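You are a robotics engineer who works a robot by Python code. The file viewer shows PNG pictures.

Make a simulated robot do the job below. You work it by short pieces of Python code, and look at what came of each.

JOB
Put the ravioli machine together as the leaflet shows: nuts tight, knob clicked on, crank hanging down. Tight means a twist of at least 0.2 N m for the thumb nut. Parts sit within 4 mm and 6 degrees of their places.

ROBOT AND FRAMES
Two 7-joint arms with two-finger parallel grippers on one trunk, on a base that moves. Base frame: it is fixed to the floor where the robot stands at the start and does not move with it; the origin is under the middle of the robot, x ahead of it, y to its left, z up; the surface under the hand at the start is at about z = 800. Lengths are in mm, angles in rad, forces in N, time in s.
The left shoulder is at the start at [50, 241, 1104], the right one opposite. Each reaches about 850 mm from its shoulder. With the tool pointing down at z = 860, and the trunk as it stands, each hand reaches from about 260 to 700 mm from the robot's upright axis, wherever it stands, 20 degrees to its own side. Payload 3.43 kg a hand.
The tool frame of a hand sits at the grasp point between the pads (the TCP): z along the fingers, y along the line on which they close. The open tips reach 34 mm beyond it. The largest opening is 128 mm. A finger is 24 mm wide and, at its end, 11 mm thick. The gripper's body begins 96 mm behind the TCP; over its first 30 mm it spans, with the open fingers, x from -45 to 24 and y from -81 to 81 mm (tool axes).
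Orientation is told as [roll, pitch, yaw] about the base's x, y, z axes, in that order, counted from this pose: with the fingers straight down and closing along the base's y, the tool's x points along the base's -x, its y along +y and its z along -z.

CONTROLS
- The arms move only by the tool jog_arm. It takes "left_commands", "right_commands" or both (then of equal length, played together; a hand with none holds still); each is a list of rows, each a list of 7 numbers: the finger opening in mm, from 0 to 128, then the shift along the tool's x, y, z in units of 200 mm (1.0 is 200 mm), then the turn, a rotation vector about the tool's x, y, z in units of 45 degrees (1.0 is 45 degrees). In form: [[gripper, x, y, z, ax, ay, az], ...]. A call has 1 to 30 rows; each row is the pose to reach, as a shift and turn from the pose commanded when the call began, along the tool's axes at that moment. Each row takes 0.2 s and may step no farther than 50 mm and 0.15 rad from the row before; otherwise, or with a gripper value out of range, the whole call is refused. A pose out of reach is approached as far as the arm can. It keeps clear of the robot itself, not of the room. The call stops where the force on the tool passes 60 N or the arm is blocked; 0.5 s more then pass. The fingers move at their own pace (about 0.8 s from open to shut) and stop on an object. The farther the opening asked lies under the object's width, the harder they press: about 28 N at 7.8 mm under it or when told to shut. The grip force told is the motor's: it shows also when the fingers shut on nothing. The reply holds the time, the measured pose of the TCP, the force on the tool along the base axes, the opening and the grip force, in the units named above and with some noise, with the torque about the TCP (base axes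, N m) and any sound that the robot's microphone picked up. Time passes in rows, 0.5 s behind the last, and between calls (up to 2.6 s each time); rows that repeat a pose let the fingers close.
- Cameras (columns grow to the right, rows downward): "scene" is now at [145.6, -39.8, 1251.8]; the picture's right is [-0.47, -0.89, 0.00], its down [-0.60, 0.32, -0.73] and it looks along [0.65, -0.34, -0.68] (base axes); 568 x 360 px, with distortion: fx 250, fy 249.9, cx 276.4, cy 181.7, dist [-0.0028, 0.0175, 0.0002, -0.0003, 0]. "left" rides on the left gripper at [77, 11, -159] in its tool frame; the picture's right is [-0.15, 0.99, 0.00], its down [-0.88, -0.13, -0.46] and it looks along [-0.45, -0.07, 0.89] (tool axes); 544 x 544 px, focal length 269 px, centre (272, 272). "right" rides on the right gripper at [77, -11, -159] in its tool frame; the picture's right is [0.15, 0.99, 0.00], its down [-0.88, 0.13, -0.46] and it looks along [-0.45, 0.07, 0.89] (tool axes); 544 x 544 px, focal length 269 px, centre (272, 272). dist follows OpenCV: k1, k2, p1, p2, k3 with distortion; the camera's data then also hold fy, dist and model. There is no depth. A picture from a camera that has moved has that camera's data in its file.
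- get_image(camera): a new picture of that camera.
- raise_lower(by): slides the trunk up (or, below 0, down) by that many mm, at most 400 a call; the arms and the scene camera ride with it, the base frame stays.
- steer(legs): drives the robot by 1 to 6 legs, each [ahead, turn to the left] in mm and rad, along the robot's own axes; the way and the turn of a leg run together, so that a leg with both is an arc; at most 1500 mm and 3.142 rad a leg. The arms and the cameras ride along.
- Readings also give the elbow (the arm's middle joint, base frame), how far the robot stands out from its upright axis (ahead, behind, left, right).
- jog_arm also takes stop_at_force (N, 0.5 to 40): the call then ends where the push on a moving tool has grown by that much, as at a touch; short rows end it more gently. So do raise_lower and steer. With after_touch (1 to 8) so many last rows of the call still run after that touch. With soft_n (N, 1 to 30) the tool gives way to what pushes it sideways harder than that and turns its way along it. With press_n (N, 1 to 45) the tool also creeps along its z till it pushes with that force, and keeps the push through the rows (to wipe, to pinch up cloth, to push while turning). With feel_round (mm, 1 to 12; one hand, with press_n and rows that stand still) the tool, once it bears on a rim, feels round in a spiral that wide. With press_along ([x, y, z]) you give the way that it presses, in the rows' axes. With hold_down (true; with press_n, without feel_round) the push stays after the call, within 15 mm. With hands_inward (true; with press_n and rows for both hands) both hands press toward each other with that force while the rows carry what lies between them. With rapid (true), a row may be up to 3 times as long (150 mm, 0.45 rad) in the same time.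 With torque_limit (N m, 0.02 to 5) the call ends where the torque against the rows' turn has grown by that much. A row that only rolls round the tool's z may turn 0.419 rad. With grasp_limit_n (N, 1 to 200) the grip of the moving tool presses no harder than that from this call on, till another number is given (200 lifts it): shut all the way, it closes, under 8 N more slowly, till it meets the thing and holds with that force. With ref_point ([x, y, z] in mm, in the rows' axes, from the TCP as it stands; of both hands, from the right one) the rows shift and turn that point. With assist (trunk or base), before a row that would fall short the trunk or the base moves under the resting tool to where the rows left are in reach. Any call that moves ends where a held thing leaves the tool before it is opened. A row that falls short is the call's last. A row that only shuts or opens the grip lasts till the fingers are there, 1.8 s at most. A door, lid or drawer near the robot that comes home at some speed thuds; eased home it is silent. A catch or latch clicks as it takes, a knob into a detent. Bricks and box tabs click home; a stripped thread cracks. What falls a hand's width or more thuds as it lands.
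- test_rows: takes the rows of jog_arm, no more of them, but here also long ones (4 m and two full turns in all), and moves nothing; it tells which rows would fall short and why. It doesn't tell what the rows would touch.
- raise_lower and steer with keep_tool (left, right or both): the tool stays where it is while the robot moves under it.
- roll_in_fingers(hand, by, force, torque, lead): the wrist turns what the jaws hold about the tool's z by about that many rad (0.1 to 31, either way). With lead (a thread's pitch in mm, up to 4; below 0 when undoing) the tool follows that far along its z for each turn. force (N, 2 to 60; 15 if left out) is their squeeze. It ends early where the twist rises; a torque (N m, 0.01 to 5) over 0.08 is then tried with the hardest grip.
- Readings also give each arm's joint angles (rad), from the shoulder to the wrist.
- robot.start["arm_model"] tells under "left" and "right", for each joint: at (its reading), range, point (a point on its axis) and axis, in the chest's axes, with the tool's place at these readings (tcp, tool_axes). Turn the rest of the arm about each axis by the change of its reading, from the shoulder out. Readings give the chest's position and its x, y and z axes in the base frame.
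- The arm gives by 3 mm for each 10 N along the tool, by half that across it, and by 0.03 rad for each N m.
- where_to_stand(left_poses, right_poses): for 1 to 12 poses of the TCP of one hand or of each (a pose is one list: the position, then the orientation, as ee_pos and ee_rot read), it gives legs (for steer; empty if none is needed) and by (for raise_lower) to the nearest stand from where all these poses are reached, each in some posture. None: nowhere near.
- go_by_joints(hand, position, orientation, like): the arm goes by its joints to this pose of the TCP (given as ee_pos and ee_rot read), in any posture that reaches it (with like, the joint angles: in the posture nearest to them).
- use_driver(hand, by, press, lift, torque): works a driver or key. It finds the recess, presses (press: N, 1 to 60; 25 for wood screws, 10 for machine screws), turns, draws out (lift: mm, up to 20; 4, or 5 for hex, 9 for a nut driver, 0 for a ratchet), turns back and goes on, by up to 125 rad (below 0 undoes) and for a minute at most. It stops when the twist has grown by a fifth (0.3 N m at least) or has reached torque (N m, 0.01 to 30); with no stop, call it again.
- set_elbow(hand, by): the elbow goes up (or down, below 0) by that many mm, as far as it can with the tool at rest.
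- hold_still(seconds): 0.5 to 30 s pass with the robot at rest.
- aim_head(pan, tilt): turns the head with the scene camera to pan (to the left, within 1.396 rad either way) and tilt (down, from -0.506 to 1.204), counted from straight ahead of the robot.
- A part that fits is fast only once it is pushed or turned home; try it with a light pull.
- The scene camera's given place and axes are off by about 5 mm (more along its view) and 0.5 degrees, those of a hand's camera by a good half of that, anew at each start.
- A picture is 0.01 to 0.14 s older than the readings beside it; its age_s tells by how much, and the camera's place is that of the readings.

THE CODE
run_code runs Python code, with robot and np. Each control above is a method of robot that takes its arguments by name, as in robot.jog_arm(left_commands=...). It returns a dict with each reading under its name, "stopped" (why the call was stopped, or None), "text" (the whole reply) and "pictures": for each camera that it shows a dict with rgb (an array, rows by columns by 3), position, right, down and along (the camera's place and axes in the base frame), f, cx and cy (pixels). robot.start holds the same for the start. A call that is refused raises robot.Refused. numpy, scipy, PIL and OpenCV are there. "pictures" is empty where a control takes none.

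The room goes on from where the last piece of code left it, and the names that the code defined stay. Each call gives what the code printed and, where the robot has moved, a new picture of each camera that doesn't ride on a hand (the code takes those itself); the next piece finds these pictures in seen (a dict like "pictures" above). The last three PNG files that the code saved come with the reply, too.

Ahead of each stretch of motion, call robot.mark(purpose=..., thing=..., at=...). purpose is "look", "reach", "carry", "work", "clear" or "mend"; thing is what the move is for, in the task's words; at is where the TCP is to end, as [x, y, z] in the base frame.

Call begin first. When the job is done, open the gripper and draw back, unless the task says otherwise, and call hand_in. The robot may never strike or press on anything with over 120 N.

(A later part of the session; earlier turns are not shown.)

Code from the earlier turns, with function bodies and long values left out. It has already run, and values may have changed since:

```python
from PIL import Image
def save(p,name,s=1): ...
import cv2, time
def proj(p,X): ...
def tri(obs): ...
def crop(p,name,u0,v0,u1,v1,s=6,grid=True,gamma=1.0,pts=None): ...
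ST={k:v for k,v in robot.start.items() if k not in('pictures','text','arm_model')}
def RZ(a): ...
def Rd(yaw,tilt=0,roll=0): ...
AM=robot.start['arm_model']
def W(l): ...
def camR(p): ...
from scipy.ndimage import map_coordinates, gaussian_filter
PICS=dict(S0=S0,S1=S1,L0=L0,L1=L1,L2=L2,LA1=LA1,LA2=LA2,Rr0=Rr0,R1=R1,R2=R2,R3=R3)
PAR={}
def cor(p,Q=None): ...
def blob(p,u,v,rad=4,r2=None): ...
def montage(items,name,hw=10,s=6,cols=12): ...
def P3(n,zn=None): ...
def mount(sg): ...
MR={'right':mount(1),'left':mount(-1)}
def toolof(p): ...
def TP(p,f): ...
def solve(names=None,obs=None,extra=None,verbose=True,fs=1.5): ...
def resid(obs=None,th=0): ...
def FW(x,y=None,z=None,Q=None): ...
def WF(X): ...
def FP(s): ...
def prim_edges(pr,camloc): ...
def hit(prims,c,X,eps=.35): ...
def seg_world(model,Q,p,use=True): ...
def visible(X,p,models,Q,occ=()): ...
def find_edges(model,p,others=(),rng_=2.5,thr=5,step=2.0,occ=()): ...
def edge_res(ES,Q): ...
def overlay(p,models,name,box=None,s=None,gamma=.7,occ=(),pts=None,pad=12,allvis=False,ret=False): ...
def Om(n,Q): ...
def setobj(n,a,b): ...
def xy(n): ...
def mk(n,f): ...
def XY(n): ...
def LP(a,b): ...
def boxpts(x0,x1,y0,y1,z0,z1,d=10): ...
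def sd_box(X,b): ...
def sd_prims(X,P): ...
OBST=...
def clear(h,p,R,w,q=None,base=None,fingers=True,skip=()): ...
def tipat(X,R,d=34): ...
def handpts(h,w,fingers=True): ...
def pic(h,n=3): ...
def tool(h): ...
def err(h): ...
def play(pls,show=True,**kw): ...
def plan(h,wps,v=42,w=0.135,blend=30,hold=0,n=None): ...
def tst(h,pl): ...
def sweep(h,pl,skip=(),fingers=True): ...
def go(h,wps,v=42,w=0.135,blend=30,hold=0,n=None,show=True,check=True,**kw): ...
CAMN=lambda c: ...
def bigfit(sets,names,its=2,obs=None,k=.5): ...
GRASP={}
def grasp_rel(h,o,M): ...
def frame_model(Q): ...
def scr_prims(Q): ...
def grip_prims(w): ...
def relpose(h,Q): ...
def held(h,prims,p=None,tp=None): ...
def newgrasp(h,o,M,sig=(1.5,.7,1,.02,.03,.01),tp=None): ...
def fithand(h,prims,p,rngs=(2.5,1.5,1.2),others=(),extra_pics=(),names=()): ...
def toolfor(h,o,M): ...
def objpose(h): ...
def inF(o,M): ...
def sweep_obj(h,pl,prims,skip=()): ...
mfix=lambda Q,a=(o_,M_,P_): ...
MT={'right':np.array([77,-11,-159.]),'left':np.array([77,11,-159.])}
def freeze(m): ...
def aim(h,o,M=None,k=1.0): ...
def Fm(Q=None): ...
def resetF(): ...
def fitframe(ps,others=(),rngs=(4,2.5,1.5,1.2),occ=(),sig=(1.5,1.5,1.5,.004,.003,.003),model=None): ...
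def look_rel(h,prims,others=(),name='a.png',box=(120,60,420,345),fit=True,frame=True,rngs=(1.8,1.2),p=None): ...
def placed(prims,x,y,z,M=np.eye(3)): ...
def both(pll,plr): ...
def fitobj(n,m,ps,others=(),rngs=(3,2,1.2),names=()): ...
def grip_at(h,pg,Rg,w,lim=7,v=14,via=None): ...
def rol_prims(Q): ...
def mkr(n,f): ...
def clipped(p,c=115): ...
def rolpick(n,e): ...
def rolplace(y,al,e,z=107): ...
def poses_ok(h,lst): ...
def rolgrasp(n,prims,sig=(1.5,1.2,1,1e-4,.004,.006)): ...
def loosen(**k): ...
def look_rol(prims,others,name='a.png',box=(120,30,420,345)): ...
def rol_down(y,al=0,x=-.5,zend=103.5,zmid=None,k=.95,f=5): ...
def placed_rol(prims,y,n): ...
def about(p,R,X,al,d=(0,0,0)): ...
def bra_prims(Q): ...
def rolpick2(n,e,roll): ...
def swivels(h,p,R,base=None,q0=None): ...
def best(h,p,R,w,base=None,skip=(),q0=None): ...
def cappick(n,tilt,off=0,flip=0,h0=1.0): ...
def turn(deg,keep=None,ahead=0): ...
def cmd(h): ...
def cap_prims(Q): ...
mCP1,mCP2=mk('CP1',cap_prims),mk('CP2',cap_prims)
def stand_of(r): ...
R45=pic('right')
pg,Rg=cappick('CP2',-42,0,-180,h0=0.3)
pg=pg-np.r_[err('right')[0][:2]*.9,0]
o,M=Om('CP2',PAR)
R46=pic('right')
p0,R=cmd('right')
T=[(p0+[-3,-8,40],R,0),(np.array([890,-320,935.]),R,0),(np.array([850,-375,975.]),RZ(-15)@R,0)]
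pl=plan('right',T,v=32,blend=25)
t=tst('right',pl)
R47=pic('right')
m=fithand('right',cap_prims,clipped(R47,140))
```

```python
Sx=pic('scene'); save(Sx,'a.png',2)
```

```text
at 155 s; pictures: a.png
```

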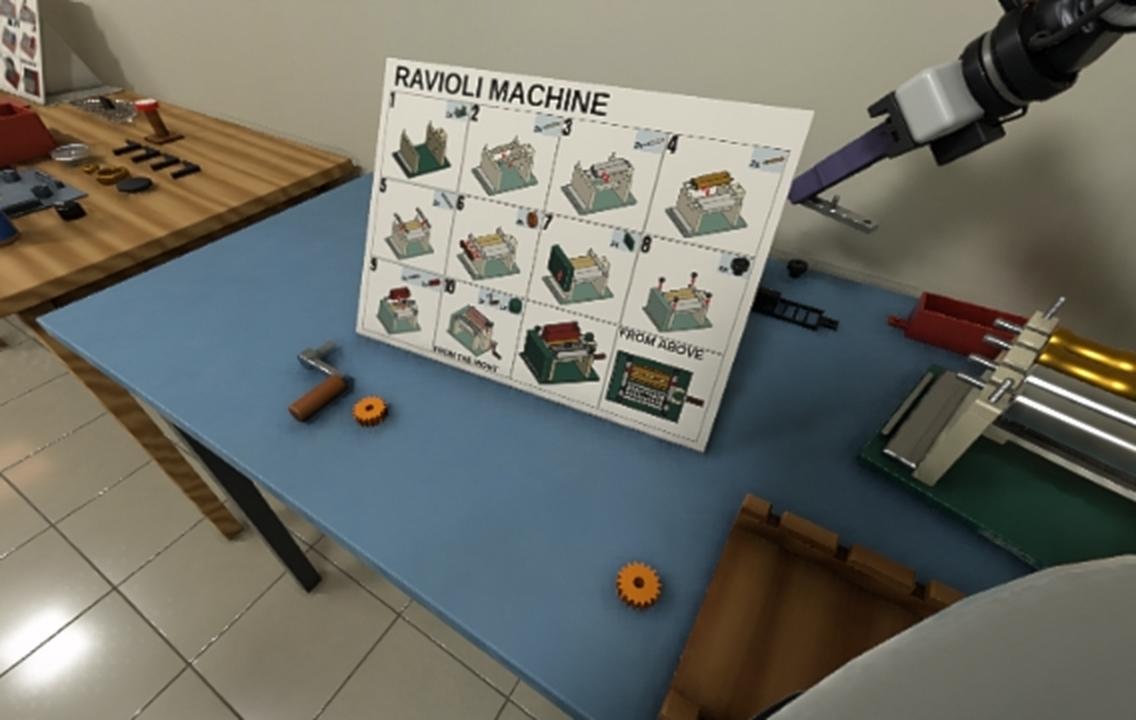

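```python
print({k:round(v,3) for k,v in PAR.items()})
print(GRASP['right'], relpose('right',PAR))
print(objpose('right'))
print(ST.keys())
print(AM['right']['range'])
```

```text
{'right_r0': 0.003, 'right_t0': 1.332, 'right_r1': 0.006, 'right_t1': 2.62, 'right_r2': -0.002, 'right_t2': -1.082, 'left_r0': -0.009, 'left_t0': 3.118, 'left_r1': 0.005, 'left_t1': -2.046, 'left_r2': 0.001, 'left_t2': 0.577, 'scene_r0': 0.002, 'scene_t0': 4.949, 'scene_r1': 0.003, 'scene_t1': -0.424, 'scene_r2': -0.003, 'scene_t2': 1.902, 'tz': 800.0, 'h_gear': 13.077, 'h_scr': 7.94, 'h_cap': 10.027, 'h_nut': 20.282, 'g2_x': 445.202, 'g2_y': -272.812, 'g3_x': 429.868, 'g3_y': -587.776, 's2a_x': 578.207, 's2a_y': -384.957, 's2b_x': 700.876, 's2b_y': -416.766, 's1a_x': 464.347, 's1a_y': -158.14, 'c1a_x': 523.019, 'c1a_y': -213.246, 'g1_x': 536.076, 'g1_y': 17.71, 's1b_x': 492.92, 's1b_y': -36.212, 'c1b_x': 548.141, 'c1b_y': -68.04, 'n4_x': 858.766, 'n4_y': -220.753, 'capA_x': 925.944, 'capA_y': -235.4, 'fx': 11.614, 'fz': 33.419, 'fe': 0.835, 'F_x': 638.487, 'F_y': -602.247, 'F_yaw': -2.095, 'xi': 72.686, 'xo': 88.874, 'yw': 82.277, 'hw': 111.407, 'hb': 15.836, 'xb0': -126.51, 'xb1': 129.085, 'yb': 91.605, 'xh': 122.709, 'yh': 28.196, 'hh': 121.459, 'y1': 18.974, 'y2': 49.574, 'wn': 4.432, 'dn': 9.072, 'xl': 53.555, 'yl': 34.299, 'wl': 9.986, 'hl': 66.006, 'tl': 6.118, 'xp': 62.9, 'xg0': -116.784, 'yg': 77.849, 'hg': 20.892, 'xr0': -126.762, 'xr1': -122.187, 'yr': 59.735, 'lp': 11, 'ls': 22, 'ys': 73.8, 'xk': 107.0, 'lk': 12.0, 'sL': 71.562, 'sW': 11.031, 'sT': 6.302, 'rL': 49.662, 'rW': 2.633, 'rH': 19.865, 'sh': 63.028, 'shr': 3.313, 'cL': 82.813, 'cW': 8.087, 'cT': 8.0, 'cp': 34.3, 'cpl': 10.0, 'ch': 73.9, 'SC2_x': 640.328, 'SC2_y': -400.622, 'SC2_yaw': -0.253, 'SC1_x': 477.777, 'SC1_y': -96.086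, 'SC1_yaw': 1.338, 'CP1_x': 537.055, 'CP1_y': -138.233, 'CP1_yaw': 1.396, 'Lx': 643.291, 'Ly': 106.681, 'Lyaw': -0.134, 'Lt_r': 0.524, 'Lw': 418.72, 'Lh': 300.798, 'SC3_x': 726.434, 'SC3_y': -418.776, 'SC3_yaw': -0.25, 'hb0': 7.16, 'sB': 3.0, 'H_x': -0.389, 'H_y': -0.029, 'H_z': -0.369, 'H_r0': -0.001, 'H_r1': 0.007, 'H_r2': 0.005, 'right_fy': 0.228, 'left_fy': 0.067, 'F_z': 0, 'F_r0': 0, 'F_r1': 0, 'oR': 14.73, 'oL': 70.786, 'oS': 87.625, 'oT': 107.483, 'or': 3.8, 'or2': 3.8, 'oZ': 30.774, 'bR': 14.657, 'O1_x': 442.352, 'O1_y': -342.702, 'O1_yaw': -0.254, 'O2_x': 429.175, 'O2_y': -390.782, 'O2_yaw': -0.254, 'O3_x': 417.546, 'O3_y': -438.861, 'O3_yaw': -0.255, 'O4_x': 403.674, 'O4_y': -487.164, 'O4_yaw': -0.255, 'oz': 105.5, 'r2x': 0.0, 'r2y': -19.0, 'r1x': 0.0, 'r1y': -49.6, 'bW': 12.672, 'r3x': 0.0, 'r3y': 19.0, 'CP2_x': 958.489, 'CP2_y': -167.237, 'CP2_yaw': 1.145, 'r4x': 0.0, 'r4y': 49.6, 'chr': 3.378}
(array([-12.56,  -0.03,  33.63]), array([[ 0.74, -0.  ,  0.67],
       [-0.  , -1.  , -0.  ],
       [ 0.67, -0.  , -0.74]])) (array([-12.95,  -0.06,  33.26]), array([[ 0.75,  0.  ,  0.66],
       [ 0.  , -1.  ,  0.  ],
       [ 0.66, -0.  , -0.75]]))
(array([ 858.2 , -364.76,  939.72]), array([[ 0.63, -0.77, -0.01],
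       [ 0.77,  0.63, -0.  ],
       [ 0.  , -0.  ,  1.  ]]))
dict_keys(['stopped', 'time', 'left_ee_pos', 'left_ee_rot', 'left_contact_force', 'left_wrist_torque', 'left_width', 'left_grasp_force', 'left_joint angles', 'left_elbow', 'right_ee_pos', 'right_ee_rot', 'right_contact_force', 'right_wrist_torque', 'right_width', 'right_grasp_force', 'right_joint angles', 'right_elbow', 'trunk travel left (down, up)', 'robot x, y, heading', 'stands out', 'chest position', 'chest axes', 'head pan, tilt', "left joints allow a turn about the tool's z of", 'cut short', 'right hand out of reach, approached as far as the arm can', "right joints allow a turn about the tool's z of", 'stopped in row 11 (right hand)', 'left_mean force', 'right_mean force', 'stopped in row 10 (right hand)', 'stops so far', 'stopped in leg 1'])
[[-1.15192, 2.96706], [-0.40143, 2.56563], [-2.56563, 2.56563], [0.03491, 2.51327], [-2.86234, 2.86234], [-2.00713, 2.00713], [-3.00197, 3.00197]]
at 155 s; pictures: none, as the robot has not moved
```

```python
def views(X,k=6,margin=15):
    out=[]
    for n,p in PICS.items():
        if 'cam' not in p: continue
        pc=cor(p); d=(np.array(X)-pc['position'])@pc['along']
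        if d<30: continue
        u,v=proj(pc,X); H,Wd=p['rgb'].shape[:2]
        if margin<u<Wd-margin and margin<v<H-margin: out.append((round(d),n,round(u),round(v),round(np.linalg.norm(np.array(X)-pc['position']))))
    return sorted(out)[:k]
print(list(PICS))
for n,X in dict(g1=(536,18,812),g2=(445,-273,812),g3=(430,-588,812),g4=(802,-835,812)).items(): print(n,views(X,10))
```

```text
['S0', 'S1', 'L0', 'L1', 'L2', 'LA1', 'LA2', 'Rr0', 'R1', 'R2', 'R3', 'R11', 'R12', 'S13', 'L14', 'R15', 'R16', 'S17', 'R18', 'R19', 'R20', 'R21', 'R22', 'R23', 'R24', 'L25', 'R26', 'R27', 'R28', 'R29', 'R30', 'R31', 'R32', 'R33', 'R34', 'R35', 'R36', 'R37', 'R38', 'R39', 'R40', 'R41', 'R42', 'R43', 'R44', 'R45', 'R46', 'R47', 'R48', 'R49', 'R50', 'S51', 'R52', 'R53', 'R54', 'R55', 'S56', 'R57', 'L58', 'R59', 'R60', 'R61', 'S62']
g1 [(168, 'R26', 344, 61, 218), (195, 'R24', 335, 75, 246), (407, 'L25', 170, 241, 438), (420, 'L14', 380, 242, 456), (421, 'L2', 380, 243, 456), (450, 'S51', 70, 284, 610), (450, 'S56', 69, 283, 609), (457, 'L0', 270, 249, 459), (471, 'L58', 86, 296, 574), (495, 'L1', 242, 350, 518)]
g2 [(215, 'R31', 355, 235, 227), (222, 'R41', 412, 245, 251), (225, 'R36', 469, 250, 279), (252, 'R30', 343, 220, 265), (253, 'R26', 249, 435, 296), (253, 'R40', 395, 230, 281), (257, 'R35', 444, 235, 307), (261, 'R52', 178, 381, 296), (280, 'R24', 253, 408, 315), (289, 'R50', 189, 360, 317)]
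g3 [(198, 'R38', 34, 349, 271), (200, 'R39', 36, 346, 272), (213, 'R37', 26, 335, 293), (228, 'R41', 38, 263, 303), (231, 'R36', 97, 269, 275), (255, 'R46', 175, 267, 271), (260, 'R30', 16, 239, 361), (260, 'R40', 67, 248, 328), (263, 'R35', 118, 253, 304), (278, 'R29', 108, 301, 326)]
g4 [(238, 'R48', 502, 424, 341), (238, 'R49', 502, 424, 341), (255, 'R47', 500, 408, 358), (320, 'R29', 497, 366, 432), (326, 'R23', 437, 348, 394), (335, 'R28', 485, 362, 442), (344, 'R22', 427, 339, 406), (358, 'R33', 463, 335, 447), (358, 'R34', 462, 335, 447), (370, 'R27', 464, 347, 465)]
at 155 s; pictures: none, as the robot has not moved
```

```python
def mont(items,name,half=32,s=8,gamma=.8,cols=3):
    ims=[]
    for n,X in items:
        p=PICS[n] if isinstance(n,str) else n; u,v=np.round(proj(cor(p),X)).astype(int)
        pad=np.pad(p['rgb'],((half,half),(half,half),(0,0)))
        im=pad[v:v+2*half,u:u+2*half]; im=(255*(im/255.)**gamma).astype(np.uint8)
        im=cv2.resize(im,None,fx=s,fy=s,interpolation=cv2.INTER_CUBIC).copy(); cv2.putText(im,f"{p.get('name',n)} {u-half},{v-half}",(5,15),0,.5,(255,255,0),1); ims.append(im)
    while len(ims)%cols: ims.append(ims[0]*0)
    Image.fromarray(np.concatenate([np.concatenate(ims[i:i+cols],1) for i in range(0,len(ims),cols)],0)).save(name)
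mont([('R26',(536,18,807)),('R24',(536,18,807)),('R31',(445,-273,807)),('R41',(445,-273,807)),('R46',(430,-588,807)),('R48',(802,-835,807))],'a.png')
```

```text
at 155 s; pictures: a.png
```

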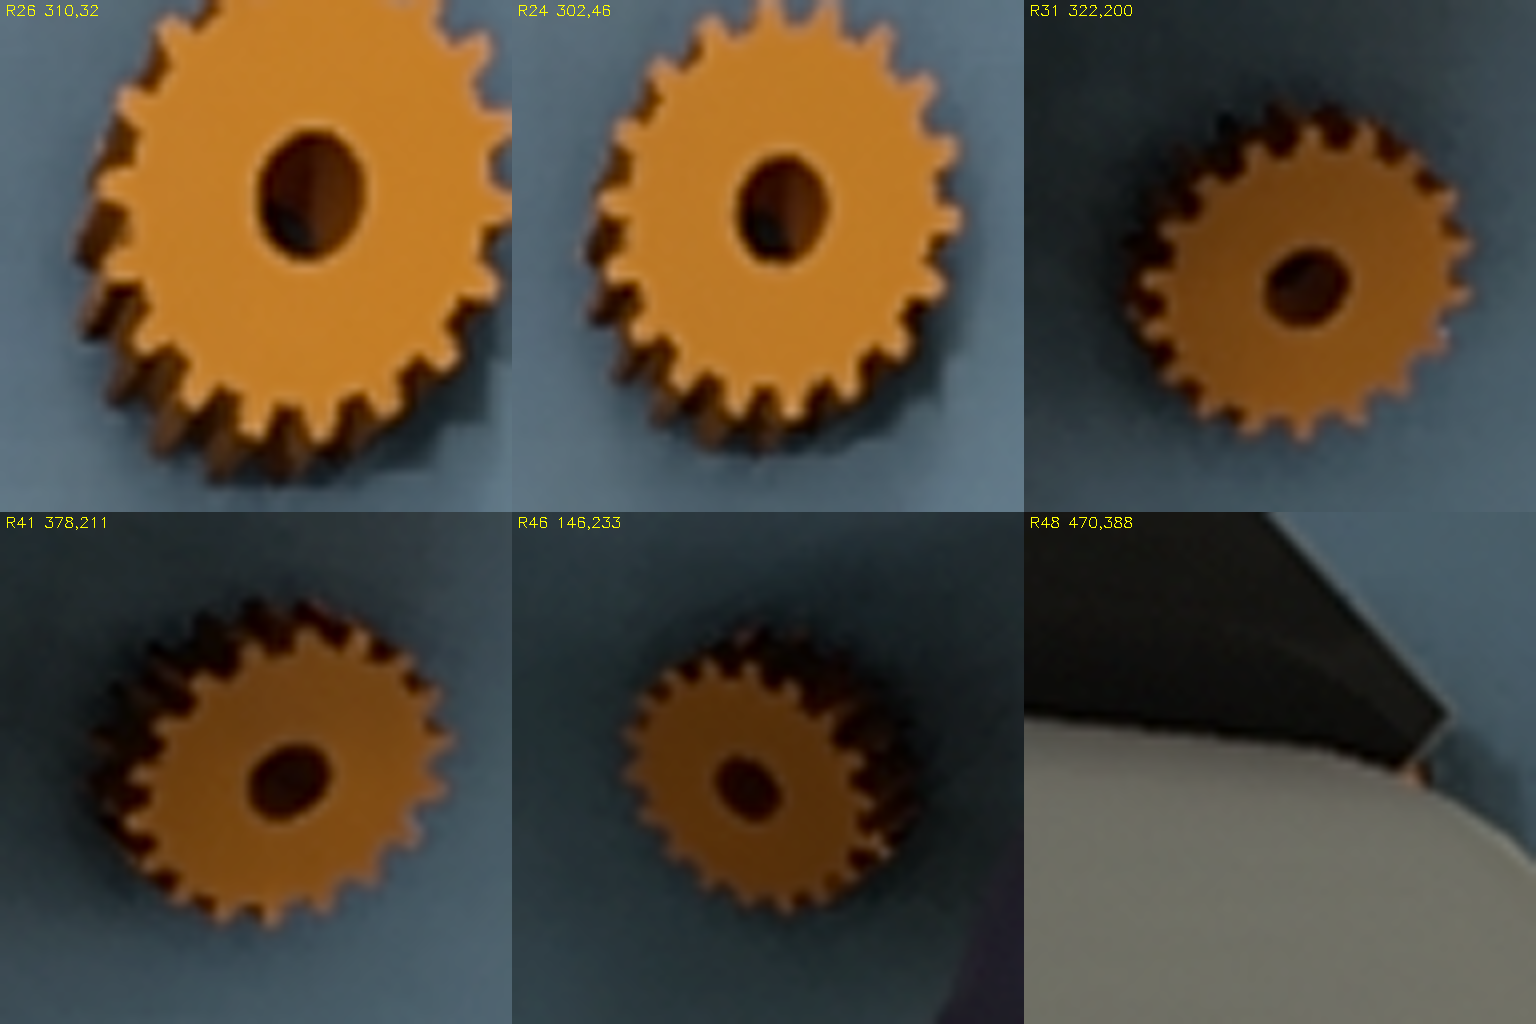

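```python
def rect(p,o,M,half=22,s=12):
    "picture resampled on the plane z=0 of (o,M)"
    g=(np.arange(2*half*s)+.5)/s-half; A,B=np.meshgrid(g,-g)
    X=np.array(o)+A.reshape(-1,1)*M[:,0]+B.reshape(-1,1)*M[:,1]; uv=proj(cor(p),X).astype(np.float32).reshape(len(g),len(g),2)
    return cv2.remap(p['rgb'],uv[...,0],uv[...,1],cv2.INTER_CUBIC),g
def gearfit(p,X0,M=np.eye(3),show=None):
    o=np.array(X0,float)
    for it in range(4):
        im,g=rect(p,o,M,22,6); f=im[...,0].astype(float)-im[...,2]*.8; A,B=np.meshgrid(g,-g); r=np.hypot(A,B)
        top=np.median(f[(r>7)&(r<11)]); 
        lab,nn=ndi.label(f<top*.62); c=[(np.hypot(A[lab==k].mean(),B[lab==k].mean()),k) for k in range(1,nn+1) if 25*36<(lab==k).sum()<100*36]
        if not c: return None
        m=lab==min(c)[1]; o=o+M@[A[m].mean(),B[m].mean(),0]
    hr=np.sqrt(m.sum()/36/np.pi)
    th=np.linspace(0,2*np.pi,360,endpoint=False); rr=np.arange(9,20,.1)
    pol=map_coordinates(f,[(22-rr[None]*np.sin(th)[:,None])*6-.5,(22+rr[None]*np.cos(th)[:,None])*6-.5],order=1)
    R_=rr[np.argmax(pol<top*.55,1)]; c18=(R_*np.exp(-18j*th)).mean()
    return o,round(hr,2),np.percentile(R_,[8,50,92]).round(1),round(float(np.degrees(-np.angle(c18))/18),1)
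import scipy.ndimage as ndi
for n,X,ps in [('g1',(536,18),['R26','R24','L25','L0']),('g2',(445,-273),['R31','R41','R36','R30','R26','R40','R35','R52','R24']),('g3',(430,-588),['R38','R41','R36','R46','R40','R35','R29']),('g4',(802,-835),['R47','R29','R23','R28','R22','R33','R34','R27'])]:
    ob=[]
    for k in ps:
        r=gearfit(PICS[k],(*X,812.5)); print(n,k,r)
        if r: pc=cor(PICS[k]); ob.append((pc,*proj(pc,r[0])))
    if len(ob)>1: print(n,'tri',tri(ob))
```

```text
g1 R26 (array([538.61,  20.1 , 812.5 ]), np.float64(4.16), array([14.1, 14.9, 16.4]), -6.7)
g1 R24 (array([535.76,  19.69, 812.5 ]), np.float64(4.1), array([14.1, 14.9, 16.3]), -6.8)
g1 L25 (array([537.37,  17.75, 812.5 ]), np.float64(3.5), array([ 9.4, 14.7, 17.2]), -7.8)
g1 L0 (array([538.34,  17.24, 812.5 ]), np.float64(3.51), array([14.6, 15.2, 15.9]), -7.4)
g1 tri (array([536.29,  18.45, 815.63]), [array([-2.2,  1.1]), array([1.9, 0.1]), array([-0.3,  0.5]), array([ 0.5, -0.5])])
g2 R31 (array([ 445.7 , -271.96,  812.5 ]), np.float64(4.09), array([14.1, 14.9, 16. ]), 1.1)
g2 R41 (array([ 444.28, -272.43,  812.5 ]), np.float64(4.12), array([14.1, 14.9, 16. ]), 1.1)
g2 R36 (array([ 445.97, -271.01,  812.5 ]), np.float64(4.1), array([14.1, 14.8, 16. ]), 1.1)
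g2 R30 (array([ 445.49, -272.18,  812.5 ]), np.float64(4.11), array([14.3, 15.1, 16.1]), 1.3)
g2 R26 None
g2 R40 (array([ 445.32, -272.11,  812.5 ]), np.float64(4.06), array([14.2, 14.9, 15.9]), 1.1)
g2 R35 (array([ 446.13, -271.73,  812.5 ]), np.float64(4.03), array([14.2, 14.9, 15.9]), 1.1)
g2 R52 None
g2 R24 None
g2 tri (array([ 444.94, -272.56,  813.83]), [array([-0.3, -0.3]), array([0.5, 1.3]), array([-0.6, -0.3]), array([-0.1, -0.1]), array([0.1, 0.1]), array([ 0.2, -0.6])])
g3 R38 (array([ 452.96, -597.74,  812.5 ]), np.float64(5.58), array([ 9. ,  9. , 17.4]), -0.5)
g3 R41 (array([ 428.91, -587.69,  812.5 ]), np.float64(3.92), array([14.1, 15.1, 16.7]), 3.4)
g3 R36 (array([ 430.43, -586.9 ,  812.5 ]), np.float64(4.04), array([14.1, 15.2, 16.3]), 3.4)
g3 R46 (array([ 429.63, -587.5 ,  812.5 ]), np.float64(4.04), array([14.3, 15.1, 16.2]), 3.7)
g3 R40 (array([ 429.86, -588.41,  812.5 ]), np.float64(3.85), array([14.4, 15.3, 17.1]), 3.3)
g3 R35 (array([ 430.63, -587.84,  812.5 ]), np.float64(4.01), array([14.2, 15. , 16.7]), 3.4)
g3 R29 (array([ 429.09, -588.36,  812.5 ]), np.float64(3.95), array([14.4, 15.1, 16.1]), 3.5)
g3 tri (array([ 434.62, -593.68,  806.65]), [array([-28.8,  10.9]), array([1.8, 3.7]), array([-1.8,  2. ]), array([-1. ,  2.3]), array([1. , 2.8]), array([-1.3,  1.9]), array([10.4,  0.2])])
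g4 R47 None
g4 R29 (array([ 800.04, -836.57,  812.5 ]), np.float64(3.89), array([11.8, 15. , 17.6]), 4.5)
g4 R23 (array([ 798.5, -833.4,  812.5]), np.float64(3.56), array([ 9.3, 15.3, 17.2]), 4.7)
g4 R28 (array([ 800.19, -834.56,  812.5 ]), np.float64(3.69), array([ 9. , 14.9, 17.3]), 4.3)
g4 R22 (array([ 800.55, -834.2 ,  812.5 ]), np.float64(3.61), array([14.4, 15.4, 17.5]), 6.3)
g4 R33 (array([ 798.24, -833.68,  812.5 ]), np.float64(3.47), array([14.3, 15.1, 17.6]), -8.5)
g4 R34 (array([ 799.76, -835.41,  812.5 ]), np.float64(3.58), array([14.5, 15.3, 17.7]), -6.4)
g4 R27 (array([ 800.4 , -834.26,  812.5 ]), np.float64(3.64), array([14.6, 15.4, 17. ]), 4.9)
g4 tri (array([ 799.05, -833.42,  813.58]), [array([-0.4, -1.2]), array([1. , 0.5]), array([-0.3,  0.1]), array([-0.8,  0.5]), array([1.1, 0.2]), array([-0.1, -0.4]), array([-0.5,  0.3])])
at 155 s; pictures: none, as the robot has not moved
```

```python
tp=tool('right')
def handm(h,tp,w):
    cy=MT[h][1]
    P=[('b',-45,26,-66,66,-126,-96),('b',-48,38,-66,66,-175,-126),('b',50,105,cy-26,cy+26,-195,-140),('b',-12,12,w/2,w/2+11,0,34),('b',-12,12,-w/2-11,-w/2,0,34),('c',2,0,0,52,-290,-200)]
    return lambda Q:(tp[0],tp[1],P)
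overlay(Sx,[handm('right',tp,16)],'a.png',box=(380,0,568,130),s=8,gamma=.5,allvis=True)
crop(Sx,'b.png',380,0,568,130,8,gamma=.5)
print(OBST['leaflet'](PAR)); print(OBST['lstand'](PAR))
```

```text
a.png box (380, 0, 568, 130) s 8
(array([643.29, 106.68, 805.32]), array([[-0.13,  0.5 , -0.86],
       [-0.99, -0.07,  0.12],
       [ 0.  ,  0.87,  0.5 ]]), [('b', 0, 421, 0, 301, -5, 1)])
(array([643.29, 106.68, 805.32]), array([[-0.13,  0.99,  0.  ],
       [-0.99, -0.13,  0.  ],
       [ 0.  ,  0.  ,  1.  ]]), [('b', 0, 421, 0, 192, -3, 3), ('b', 80, 340, 120, 185, 0, 170)])
at 155 s; pictures: a.png, b.png
```

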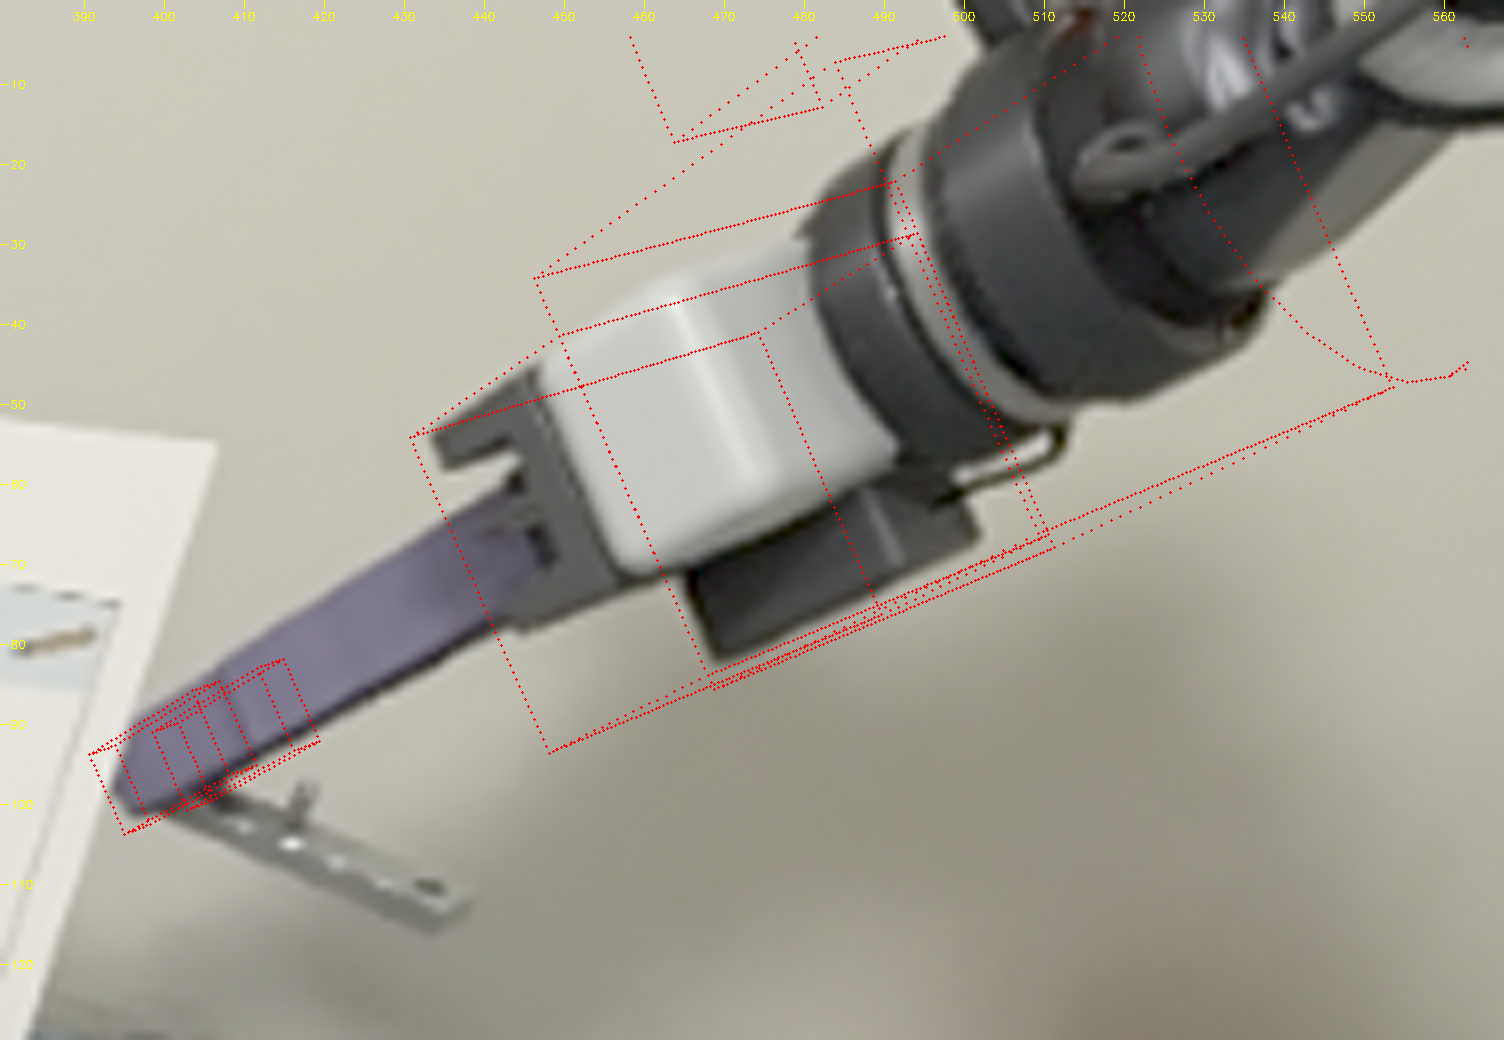

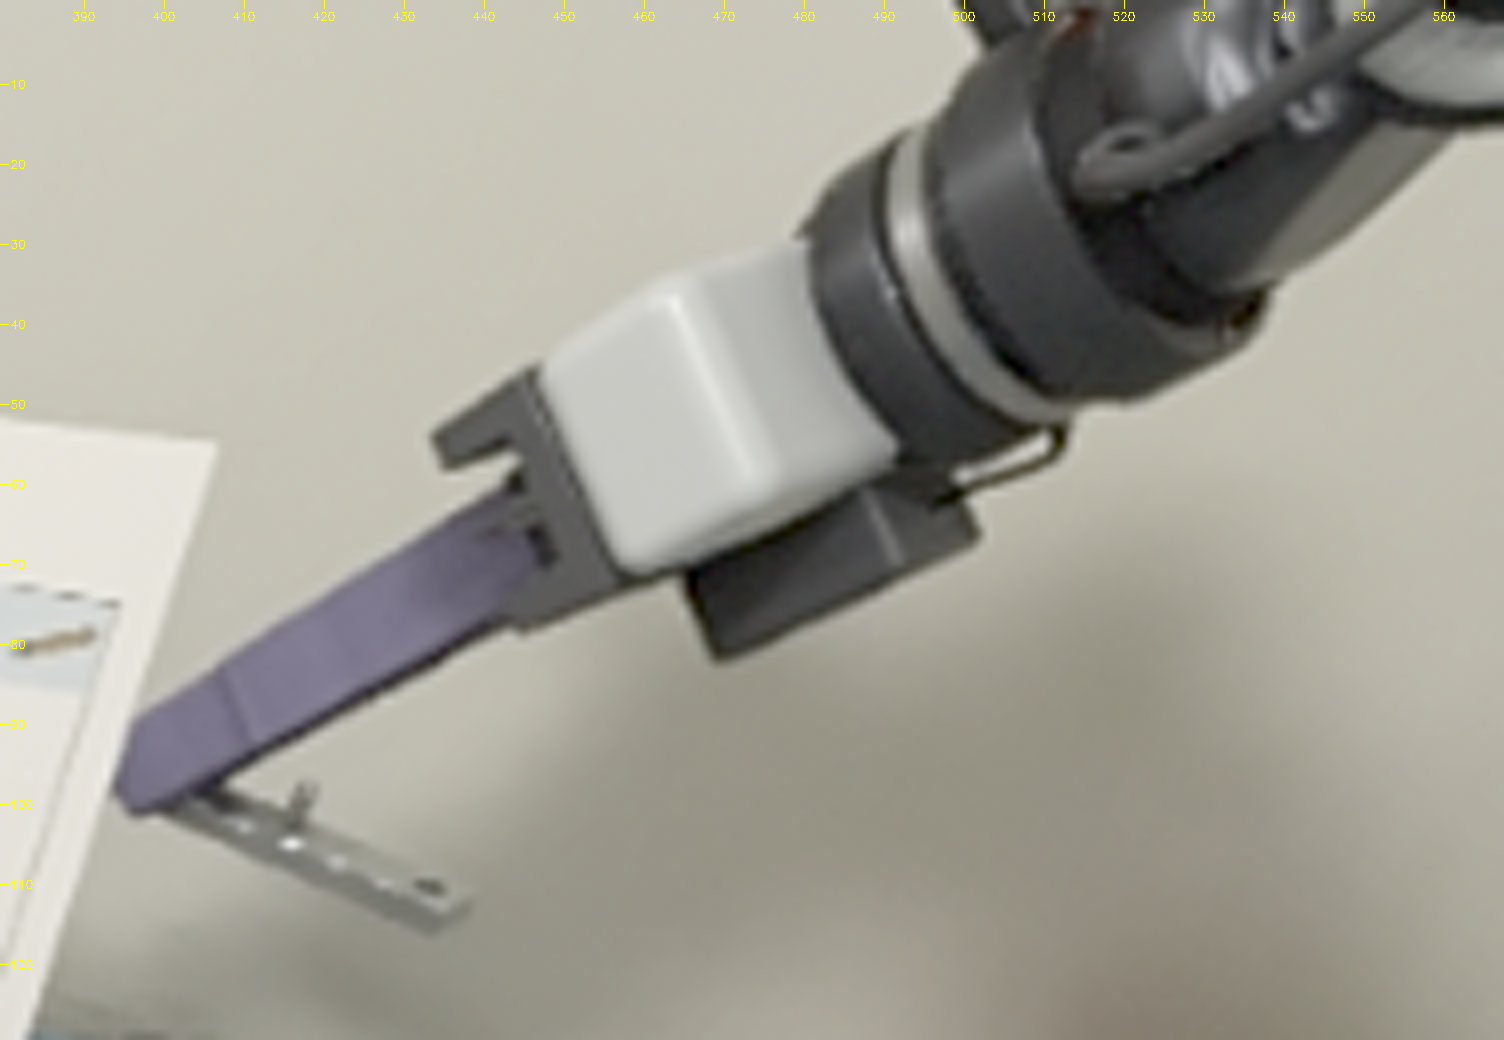

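```python
print(proj(cor(Sx),tp[0]+tp[1]@MT['right']))
Lx=pic('left')
ims=[PICS[k]['rgb'] for k in ['S0','S1','S13','S17','S51','S56']]
Image.fromarray(np.concatenate([np.concatenate(ims[i:i+2],1) for i in (0,2,4)],0)).save('a.png')
Image.fromarray(np.concatenate([PICS[k]['rgb'] for k in ['L14','L25','L58']]+[Lx['rgb']],1)).save('b.png')
```

```text
[480.92 -12.56]
at 155 s; pictures: a.png
```

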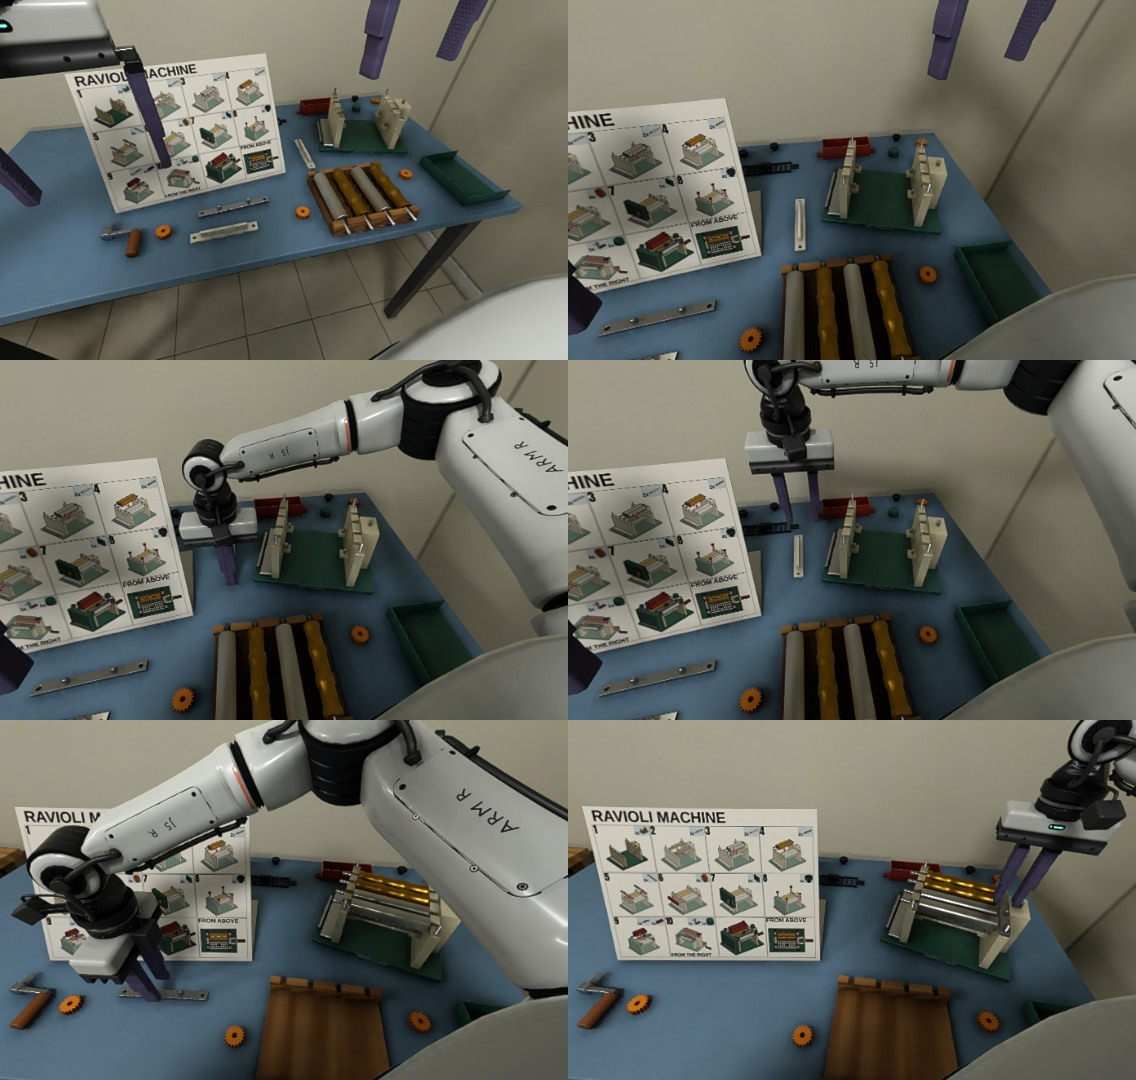

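```python
from functools import lru_cache
@lru_cache(None)
def _body(h):
    cy=MT[h][1]; C=boxpts(-23,23,-23,23,-26,2,8)@MR[h].T+MT[h]
    return np.concatenate([boxpts(-45,26,-66,66,-126,-96),boxpts(-48,32,-66,66,-178,-126),C,boxpts(30,62,cy-12,cy+12,-195,-170)])
def handpts(h,w,fingers=True):
    P=[_body(h)]
    if w>96: P.append(boxpts(-20,20,-w/2-18,w/2+18,-126,-96))
    if fingers:
        for s in(-1,1):
            P+=[boxpts(-12,12,*sorted([s*w/2,s*(w/2+11)]),0,34,3),boxpts(-13,13,*sorted([s*w/2,s*(w/2+18)]),-96,2,6)]
    return np.concatenate(P)
print(_body('right').min(0),_body('right').max(0))
GT=14.
def gear_prims(Q): return [('c',2,0,0,16.4,0,GT,'no'),('c',2,0,0,4.3,0,GT,'hole')]
def gtool(o,M,tau,d=5,hc=2.5):
    Rg=Rd(180,-tau); return np.array(o)+M@(np.array([d,0,hc])-Rg@[-12,0,34]),M@Rg
def gM(phi):
    s,c=np.sin(np.radians(phi)),np.cos(np.radians(phi)); x=np.array([0,s,-c]); z=np.array([-1.,0,0]); return Fm()[1]@np.c_[x,np.cross(z,x),z]
YS=[49.6,19,-19,-49.6]
def fingerpts(w):
    return np.concatenate([boxpts(-12,12,*sorted([s*w/2,s*(w/2+11)]),-5,34,1.5) for s in(-1,1)])
FP=np.r_[fingerpts(33),fingerpts(36)]
def nearprims(seated,skipy):
    P=[('c',0,y,105.5,4,-108,-80) for y in YS if y!=skipy]+[('c',0,y,105.5,16.4,-103.6,-89.4) for y in seated]
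    return P+[('b',-88.9,-72.7,-83,83,0,119.5),('c',2,-80.8,73.8,3,100,134),('c',2,-80.8,-73.8,3,100,134),('c',2,-80.8,34.3,3,100,130),('c',2,-80.8,-34.3,3,100,130)]
resetF(); oF,MF=Fm()
def maxdepth(y,seated,tau,phi,d=5,hc=2.5,mar=1.):
    P=nearprims(seated,y)
    for x in np.arange(-106,-88.9,1.):
        p,R=gtool(FW(x,y,105.5),gM(phi),tau,d,hc); X=(p+FP@R.T-oF)@MF
        if sd_prims(X,P).min()<mar: return x-1
    return -89
for tau in(60,72,90):
  for y,seated in[(49.6,[]),(19,[49.6]),(-19,[49.6,19]),(-49.6,[49.6,19,-19])]:
    s=''
    for phi in range(-45,106,15):
        p,R=gtool(FW(-114,y,105.5),gM(phi),tau); c=[clear(h,p,R,36,fingers=False,skip=('frame','r1','r2','r3','r4','capR','wall'))  for h in('right','left')]
        s+=f" |{phi}: {maxdepth(y,seated,tau,phi)+108:.0f} L{min(c[0].values()):.0f}"
    print(tau,y,s)
```

```text
[ -48.  -66. -195.] [112.36  66.   -96.  ]
60 49.6  |-45: 19 L120 |-30: 11 L112 |-15: 1 L77 |0: 2 L40 |15: 6 L16 |30: 10 L-16 |45: 14 L-16 |60: 17 L-18 |75: 19 L-27 |90: 19 L-47 |105: 19 L-51
60 19  |-45: 11 L116 |-30: 8 L85 |-15: 5 L51 |0: 2 L23 |15: 1 L-1 |30: 5 L-7 |45: 5 L-3 |60: 13 L-3 |75: 19 L-3 |90: 19 L-23 |105: 19 L-53
60 -19  |-45: 14 L85 |-30: 10 L54 |-15: 1 L26 |0: 2 L3 |15: 5 L-3 |30: 5 L-3 |45: 14 L-3 |60: 17 L-3 |75: 19 L-3 |90: 19 L-3 |105: 19 L-22
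60 -49.6  |-45: 11 L62 |-30: 8 L33 |-15: 5 L9 |0: 2 L-3 |15: 1 L-3 |30: 5 L-3 |45: 5 L-3 |60: 13 L2 |75: 19 L-3 |90: 19 L-3 |105: 19 L-10
72 49.6  |-45: 19 L133 |-30: 18 L132 |-15: 1 L98 |0: 1 L59 |15: 4 L21 |30: 6 L-1 |45: 8 L-3 |60: 10 L-2 |75: 19 L-3 |90: 19 L-2 |105: 19 L-26
72 19  |-45: 8 L133 |-30: 6 L105 |-15: 4 L68 |0: 1 L29 |15: 1 L-3 |30: 5 L-3 |45: 5 L-2 |60: 12 L-2 |75: 19 L-3 |90: 19 L-2 |105: 19 L-15
72 -19  |-45: 10 L105 |-30: 8 L69 |-15: 1 L30 |0: 1 L-3 |15: 4 L-2 |30: 5 L1 |45: 8 L15 |60: 10 L20 |75: 19 L8 |90: 19 L-3 |105: 19 L-15
72 -49.6  |-45: 8 L77 |-30: 6 L40 |-15: 4 L2 |0: 1 L-2 |15: 1 L5 |30: 5 L26 |45: 5 L39 |60: 19 L44 |75: 19 L33 |90: 19 L11 |105: 19 L-15
90 49.6  |-45: 19 L146 |-30: 19 L166 |-15: 1 L126 |0: 1 L88 |15: 1 L56 |30: 1 L46 |45: 1 L44 |60: 1 L38 |75: 19 L24 |90: 19 L7 |105: 19 L-19
90 19  |-45: 1 L146 |-30: 1 L139 |-15: 1 L102 |0: 1 L71 |15: 1 L54 |30: 1 L51 |45: 1 L53 |60: 1 L52 |75: 19 L36 |90: 19 L15 |105: 19 L-19
90 -19  |-45: 1 L142 |-30: 1 L107 |-15: 1 L78 |0: 1 L61 |15: 1 L55 |30: 1 L63 |45: 1 L74 |60: 1 L78 |75: 19 L62 |90: 19 L36 |105: 19 L-19
90 -49.6  |-45: 1 L116 |-30: 1 L85 |-15: 1 L65 |0: 1 L57 |15: 1 L64 |30: 5 L81 |45: 5 L96 |60: 19 L101 |75: 19 L73 |90: 19 L38 |105: 19 L-19
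at 155 s; pictures: none, as the robot has not moved
```

```python
GP=dict(g1=(536.5,18.5),g2=(445.1,-272.4),g3=(430,-587.8),g4=(799.3,-833.8))
def gpick(n,yaw,tau,d=5,hc=2.5): return gtool((*GP[n],800),RZ(yaw),tau,d,hc)
def gins(y,tau,phi,x=-90): return gtool(FW(x,y,105.5),gM(phi),tau)
print(ST['stands out'],ST['left_ee_pos'],ST['left_ee_rot'],ST['left_joint angles'],ST['trunk travel left (down, up)'],ST['chest position'])
def ws(l=None,r=None):
    a={}
    if l: a['left_poses']=W(l)
    if r: a['right_poses']=W(r)
    rr=robot.where_to_stand(**a); return stand_of(rr)
I3=[gins(49.6,88,72),gins(19,88,72),gins(-19,73,68)]
print('ins L',ws(l=I3),'ins R',ws(r=I3))
for y1,y2,y3 in[(-15,-15,-45),(-30,-35,-70),(-15,-40,-90)]:
    P3=[gpick('g1',y1,88),gpick('g2',y2,88),gpick('g3',y3,72)]
    print((y1,y2,y3),'L',[ws(l=[p]) for p in P3],'all',ws(l=P3+I3))
for y1,y2,y3 in[(-15,-15,-45),(5,15,-15),(5,15,20)]:
    P3=[gpick('g1',y1,88),gpick('g2',y2,88),gpick('g3',y3,72)]
    print((y1,y2,y3),'R',[ws(r=[p]) for p in P3],'all',ws(r=P3+I3))
```

```text
[504.0, 280.0, 609.0, 616.0] [43.6, 243.6, 961.1] [-0.005, -0.217, 0.785] [1.894, 1.649, -1.353, 1.991, -1.436, 1.868, -2.786] [-214.0, 187.0] [134.9, -329.2, 1042.5]
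ins L (135, -329, np.float64(-14.7), 'edge', 189, 't', -285, 'by', 0.0) ins R (135, -329, np.float64(45.3), 'edge', 189, 't', -285, 'by', 100.0)
(-15, -15, -45) L [(135, -329, np.float64(45.3), 'edge', 189, 't', -285, 'by', 0.0), (82, -382, np.float64(45.3), 'edge', 227, 't', -350, 'by', 0.0), (-23, -489, np.float64(45.3), 'edge', 302, 't', -479, 'by', 0.0)] all (29, -436, np.float64(-14.7), 'edge', 265, 't', -414, 'by', 100.0)
(-30, -35, -70) L [(135, -329, np.float64(45.3), 'edge', 189, 't', -285, 'by', 0.0), (135, -329, np.float64(45.3), 'edge', 189, 't', -285, 'by', 0.0), (82, -382, np.float64(30.3), 'edge', 227, 't', -350, 'by', 0.0)] all (82, -382, np.float64(15.3), 'edge', 227, 't', -350, 'by', 0.0)
(-15, -40, -90) L [(135, -329, np.float64(45.3), 'edge', 189, 't', -285, 'by', 0.0), (135, -329, np.float64(45.3), 'edge', 189, 't', -285, 'by', 0.0), (82, -382, np.float64(30.3), 'edge', 227, 't', -350, 'by', 0.0)] all (82, -382, np.float64(15.3), 'edge', 227, 't', -350, 'by', 0.0)
(-15, -15, -45) R [(-25, -171, np.float64(45.3), 'edge', 384, 't', -172, 'by', 0.0), (29, -330, np.float64(45.3), 'edge', 292, 't', -312, 'by', -200.0), (82, -276, np.float64(45.3), 'edge', 254, 't', -247, 'by', 100.0)] all (-78, -118, np.float64(45.3), 'edge', 449, 't', -134, 'by', 0.0)
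(5, 15, -15) R [(82, -276, np.float64(45.3), 'edge', 254, 't', -247, 'by', 0.0), (81, -170, np.float64(45.3), 'edge', 282, 't', -144, 'by', 0.0), (29, -330, np.float64(45.3), 'edge', 292, 't', -312, 'by', 100.0)] all (-78, -224, np.float64(45.3), 'edge', 422, 't', -236, 'by', 0.0)
(5, 15, 20) R [(82, -276, np.float64(45.3), 'edge', 254, 't', -247, 'by', 0.0), (81, -170, np.float64(45.3), 'edge', 282, 't', -144, 'by', 0.0), (135, -329, np.float64(45.3), 'edge', 189, 't', -285, 'by', 0.0)] all (-24, -277, np.float64(45.3), 'edge', 357, 't', -274, 'by', 0.0)
at 155 s; pictures: scene
```

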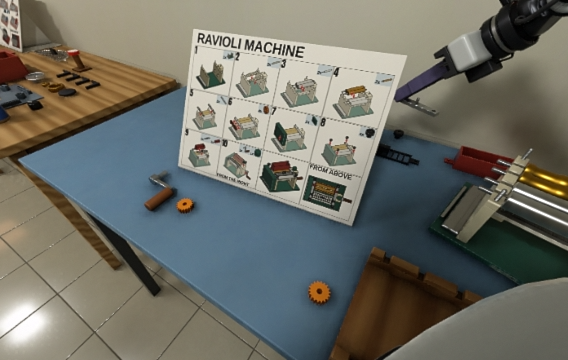

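```python
for y,tau,phi in[(49.6,72,-30),(49.6,72,-38),(49.6,60,-40),(-49.6,72,60),(-49.6,66,60),(-19,73,68)]:
    print(y,tau,phi,ws(r=[gins(y,tau,phi),gins(y,tau,phi,-114)]))
for yaw in(0,10,25):
    print('g4',yaw,ws(r=[gpick('g4',yaw,72)]))
# top-down mosaics
def ortho(p,x0,x1,y0,y1,z,s=3):
    xs=np.arange(x1,x0,-1/s); ys=np.arange(y1,y0,-1/s); Y,X=np.meshgrid(ys,xs)
    P=np.c_[X.ravel(),Y.ravel(),np.full(X.size,z)]; pc=cor(p); uv=proj(pc,P).astype(np.float32); uv[(P-pc['position'])@pc['along']<10]=-1
    uv=uv.reshape(*X.shape,2); im=cv2.remap(p['rgb'],uv[...,0],uv[...,1],cv2.INTER_CUBIC); im=(255*(im/255.)**.6).astype(np.uint8).copy()
    for x in range(int(np.ceil(x0/50))*50,x1,50): r=int((x1-x)*s); cv2.line(im,(0,r),(12,r),(255,255,0),1); cv2.putText(im,str(x),(14,r+4),0,.4,(255,255,0),1)
    for y in range(int(np.ceil(y0/50))*50,y1,50): c=int((y1-y)*s); cv2.line(im,(c,0),(c,12),(255,255,0),1); cv2.putText(im,str(y),(c-15,24),0,.4,(255,255,0),1)
    return im
print(views((350,-700,815),14,60))
```

```text
49.6 72 -30 (135, -329, np.float64(45.3), 'edge', 189, 't', -285, 'by', 100.0)
49.6 72 -38 (135, -329, np.float64(75.3), 'edge', 189, 't', -285, 'by', 0.0)
49.6 60 -40 (188, -276, np.float64(75.3), 'edge', 152, 't', -220, 'by', -100.0)
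-49.6 72 60 (135, -329, np.float64(45.3), 'edge', 189, 't', -285, 'by', -100.0)
-49.6 66 60 (135, -329, np.float64(45.3), 'edge', 189, 't', -285, 'by', 0.0)
-19 73 68 (135, -329, np.float64(45.3), 'edge', 189, 't', -285, 'by', 0.0)
g4 0 (135, -329, np.float64(45.3), 'edge', 189, 't', -285, 'by', 0.0)
g4 10 (135, -329, np.float64(45.3), 'edge', 189, 't', -285, 'by', 0.0)
g4 25 (-23, -595, np.float64(45.3), 'edge', 275, 't', -582, 'by', 0.0)
[(278, 'R45', 71, 182, 360), (313, 'R29', 99, 408, 405), (327, 'R28', 104, 399, 415), (339, 'R3', 71, 73, 493), (355, 'R22', 67, 366, 463), (365, 'R27', 120, 377, 443), (369, 'R33', 115, 360, 444), (369, 'R34', 114, 360, 444), (389, 'R20', 86, 342, 484), (389, 'R21', 86, 342, 484), (393, 'R32', 121, 346, 464), (437, 'S13', 442, 291, 556), (438, 'S1', 441, 291, 557), (438, 'S17', 441, 291, 557)]
at 155 s; pictures: scene
```

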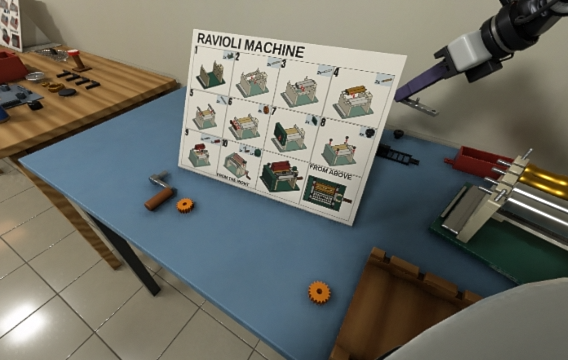

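```python
Image.fromarray(np.concatenate([ortho(PICS[k],230,560,-820,-280,800,1.6) for k in['R45','R33']],0)).save('a.png')
Image.fromarray(np.concatenate([PICS[k]['rgb'] for k in['R45','R29','R46']],1)).save('b.png')
```

```text
at 155 s; pictures: a.png, b.png
```

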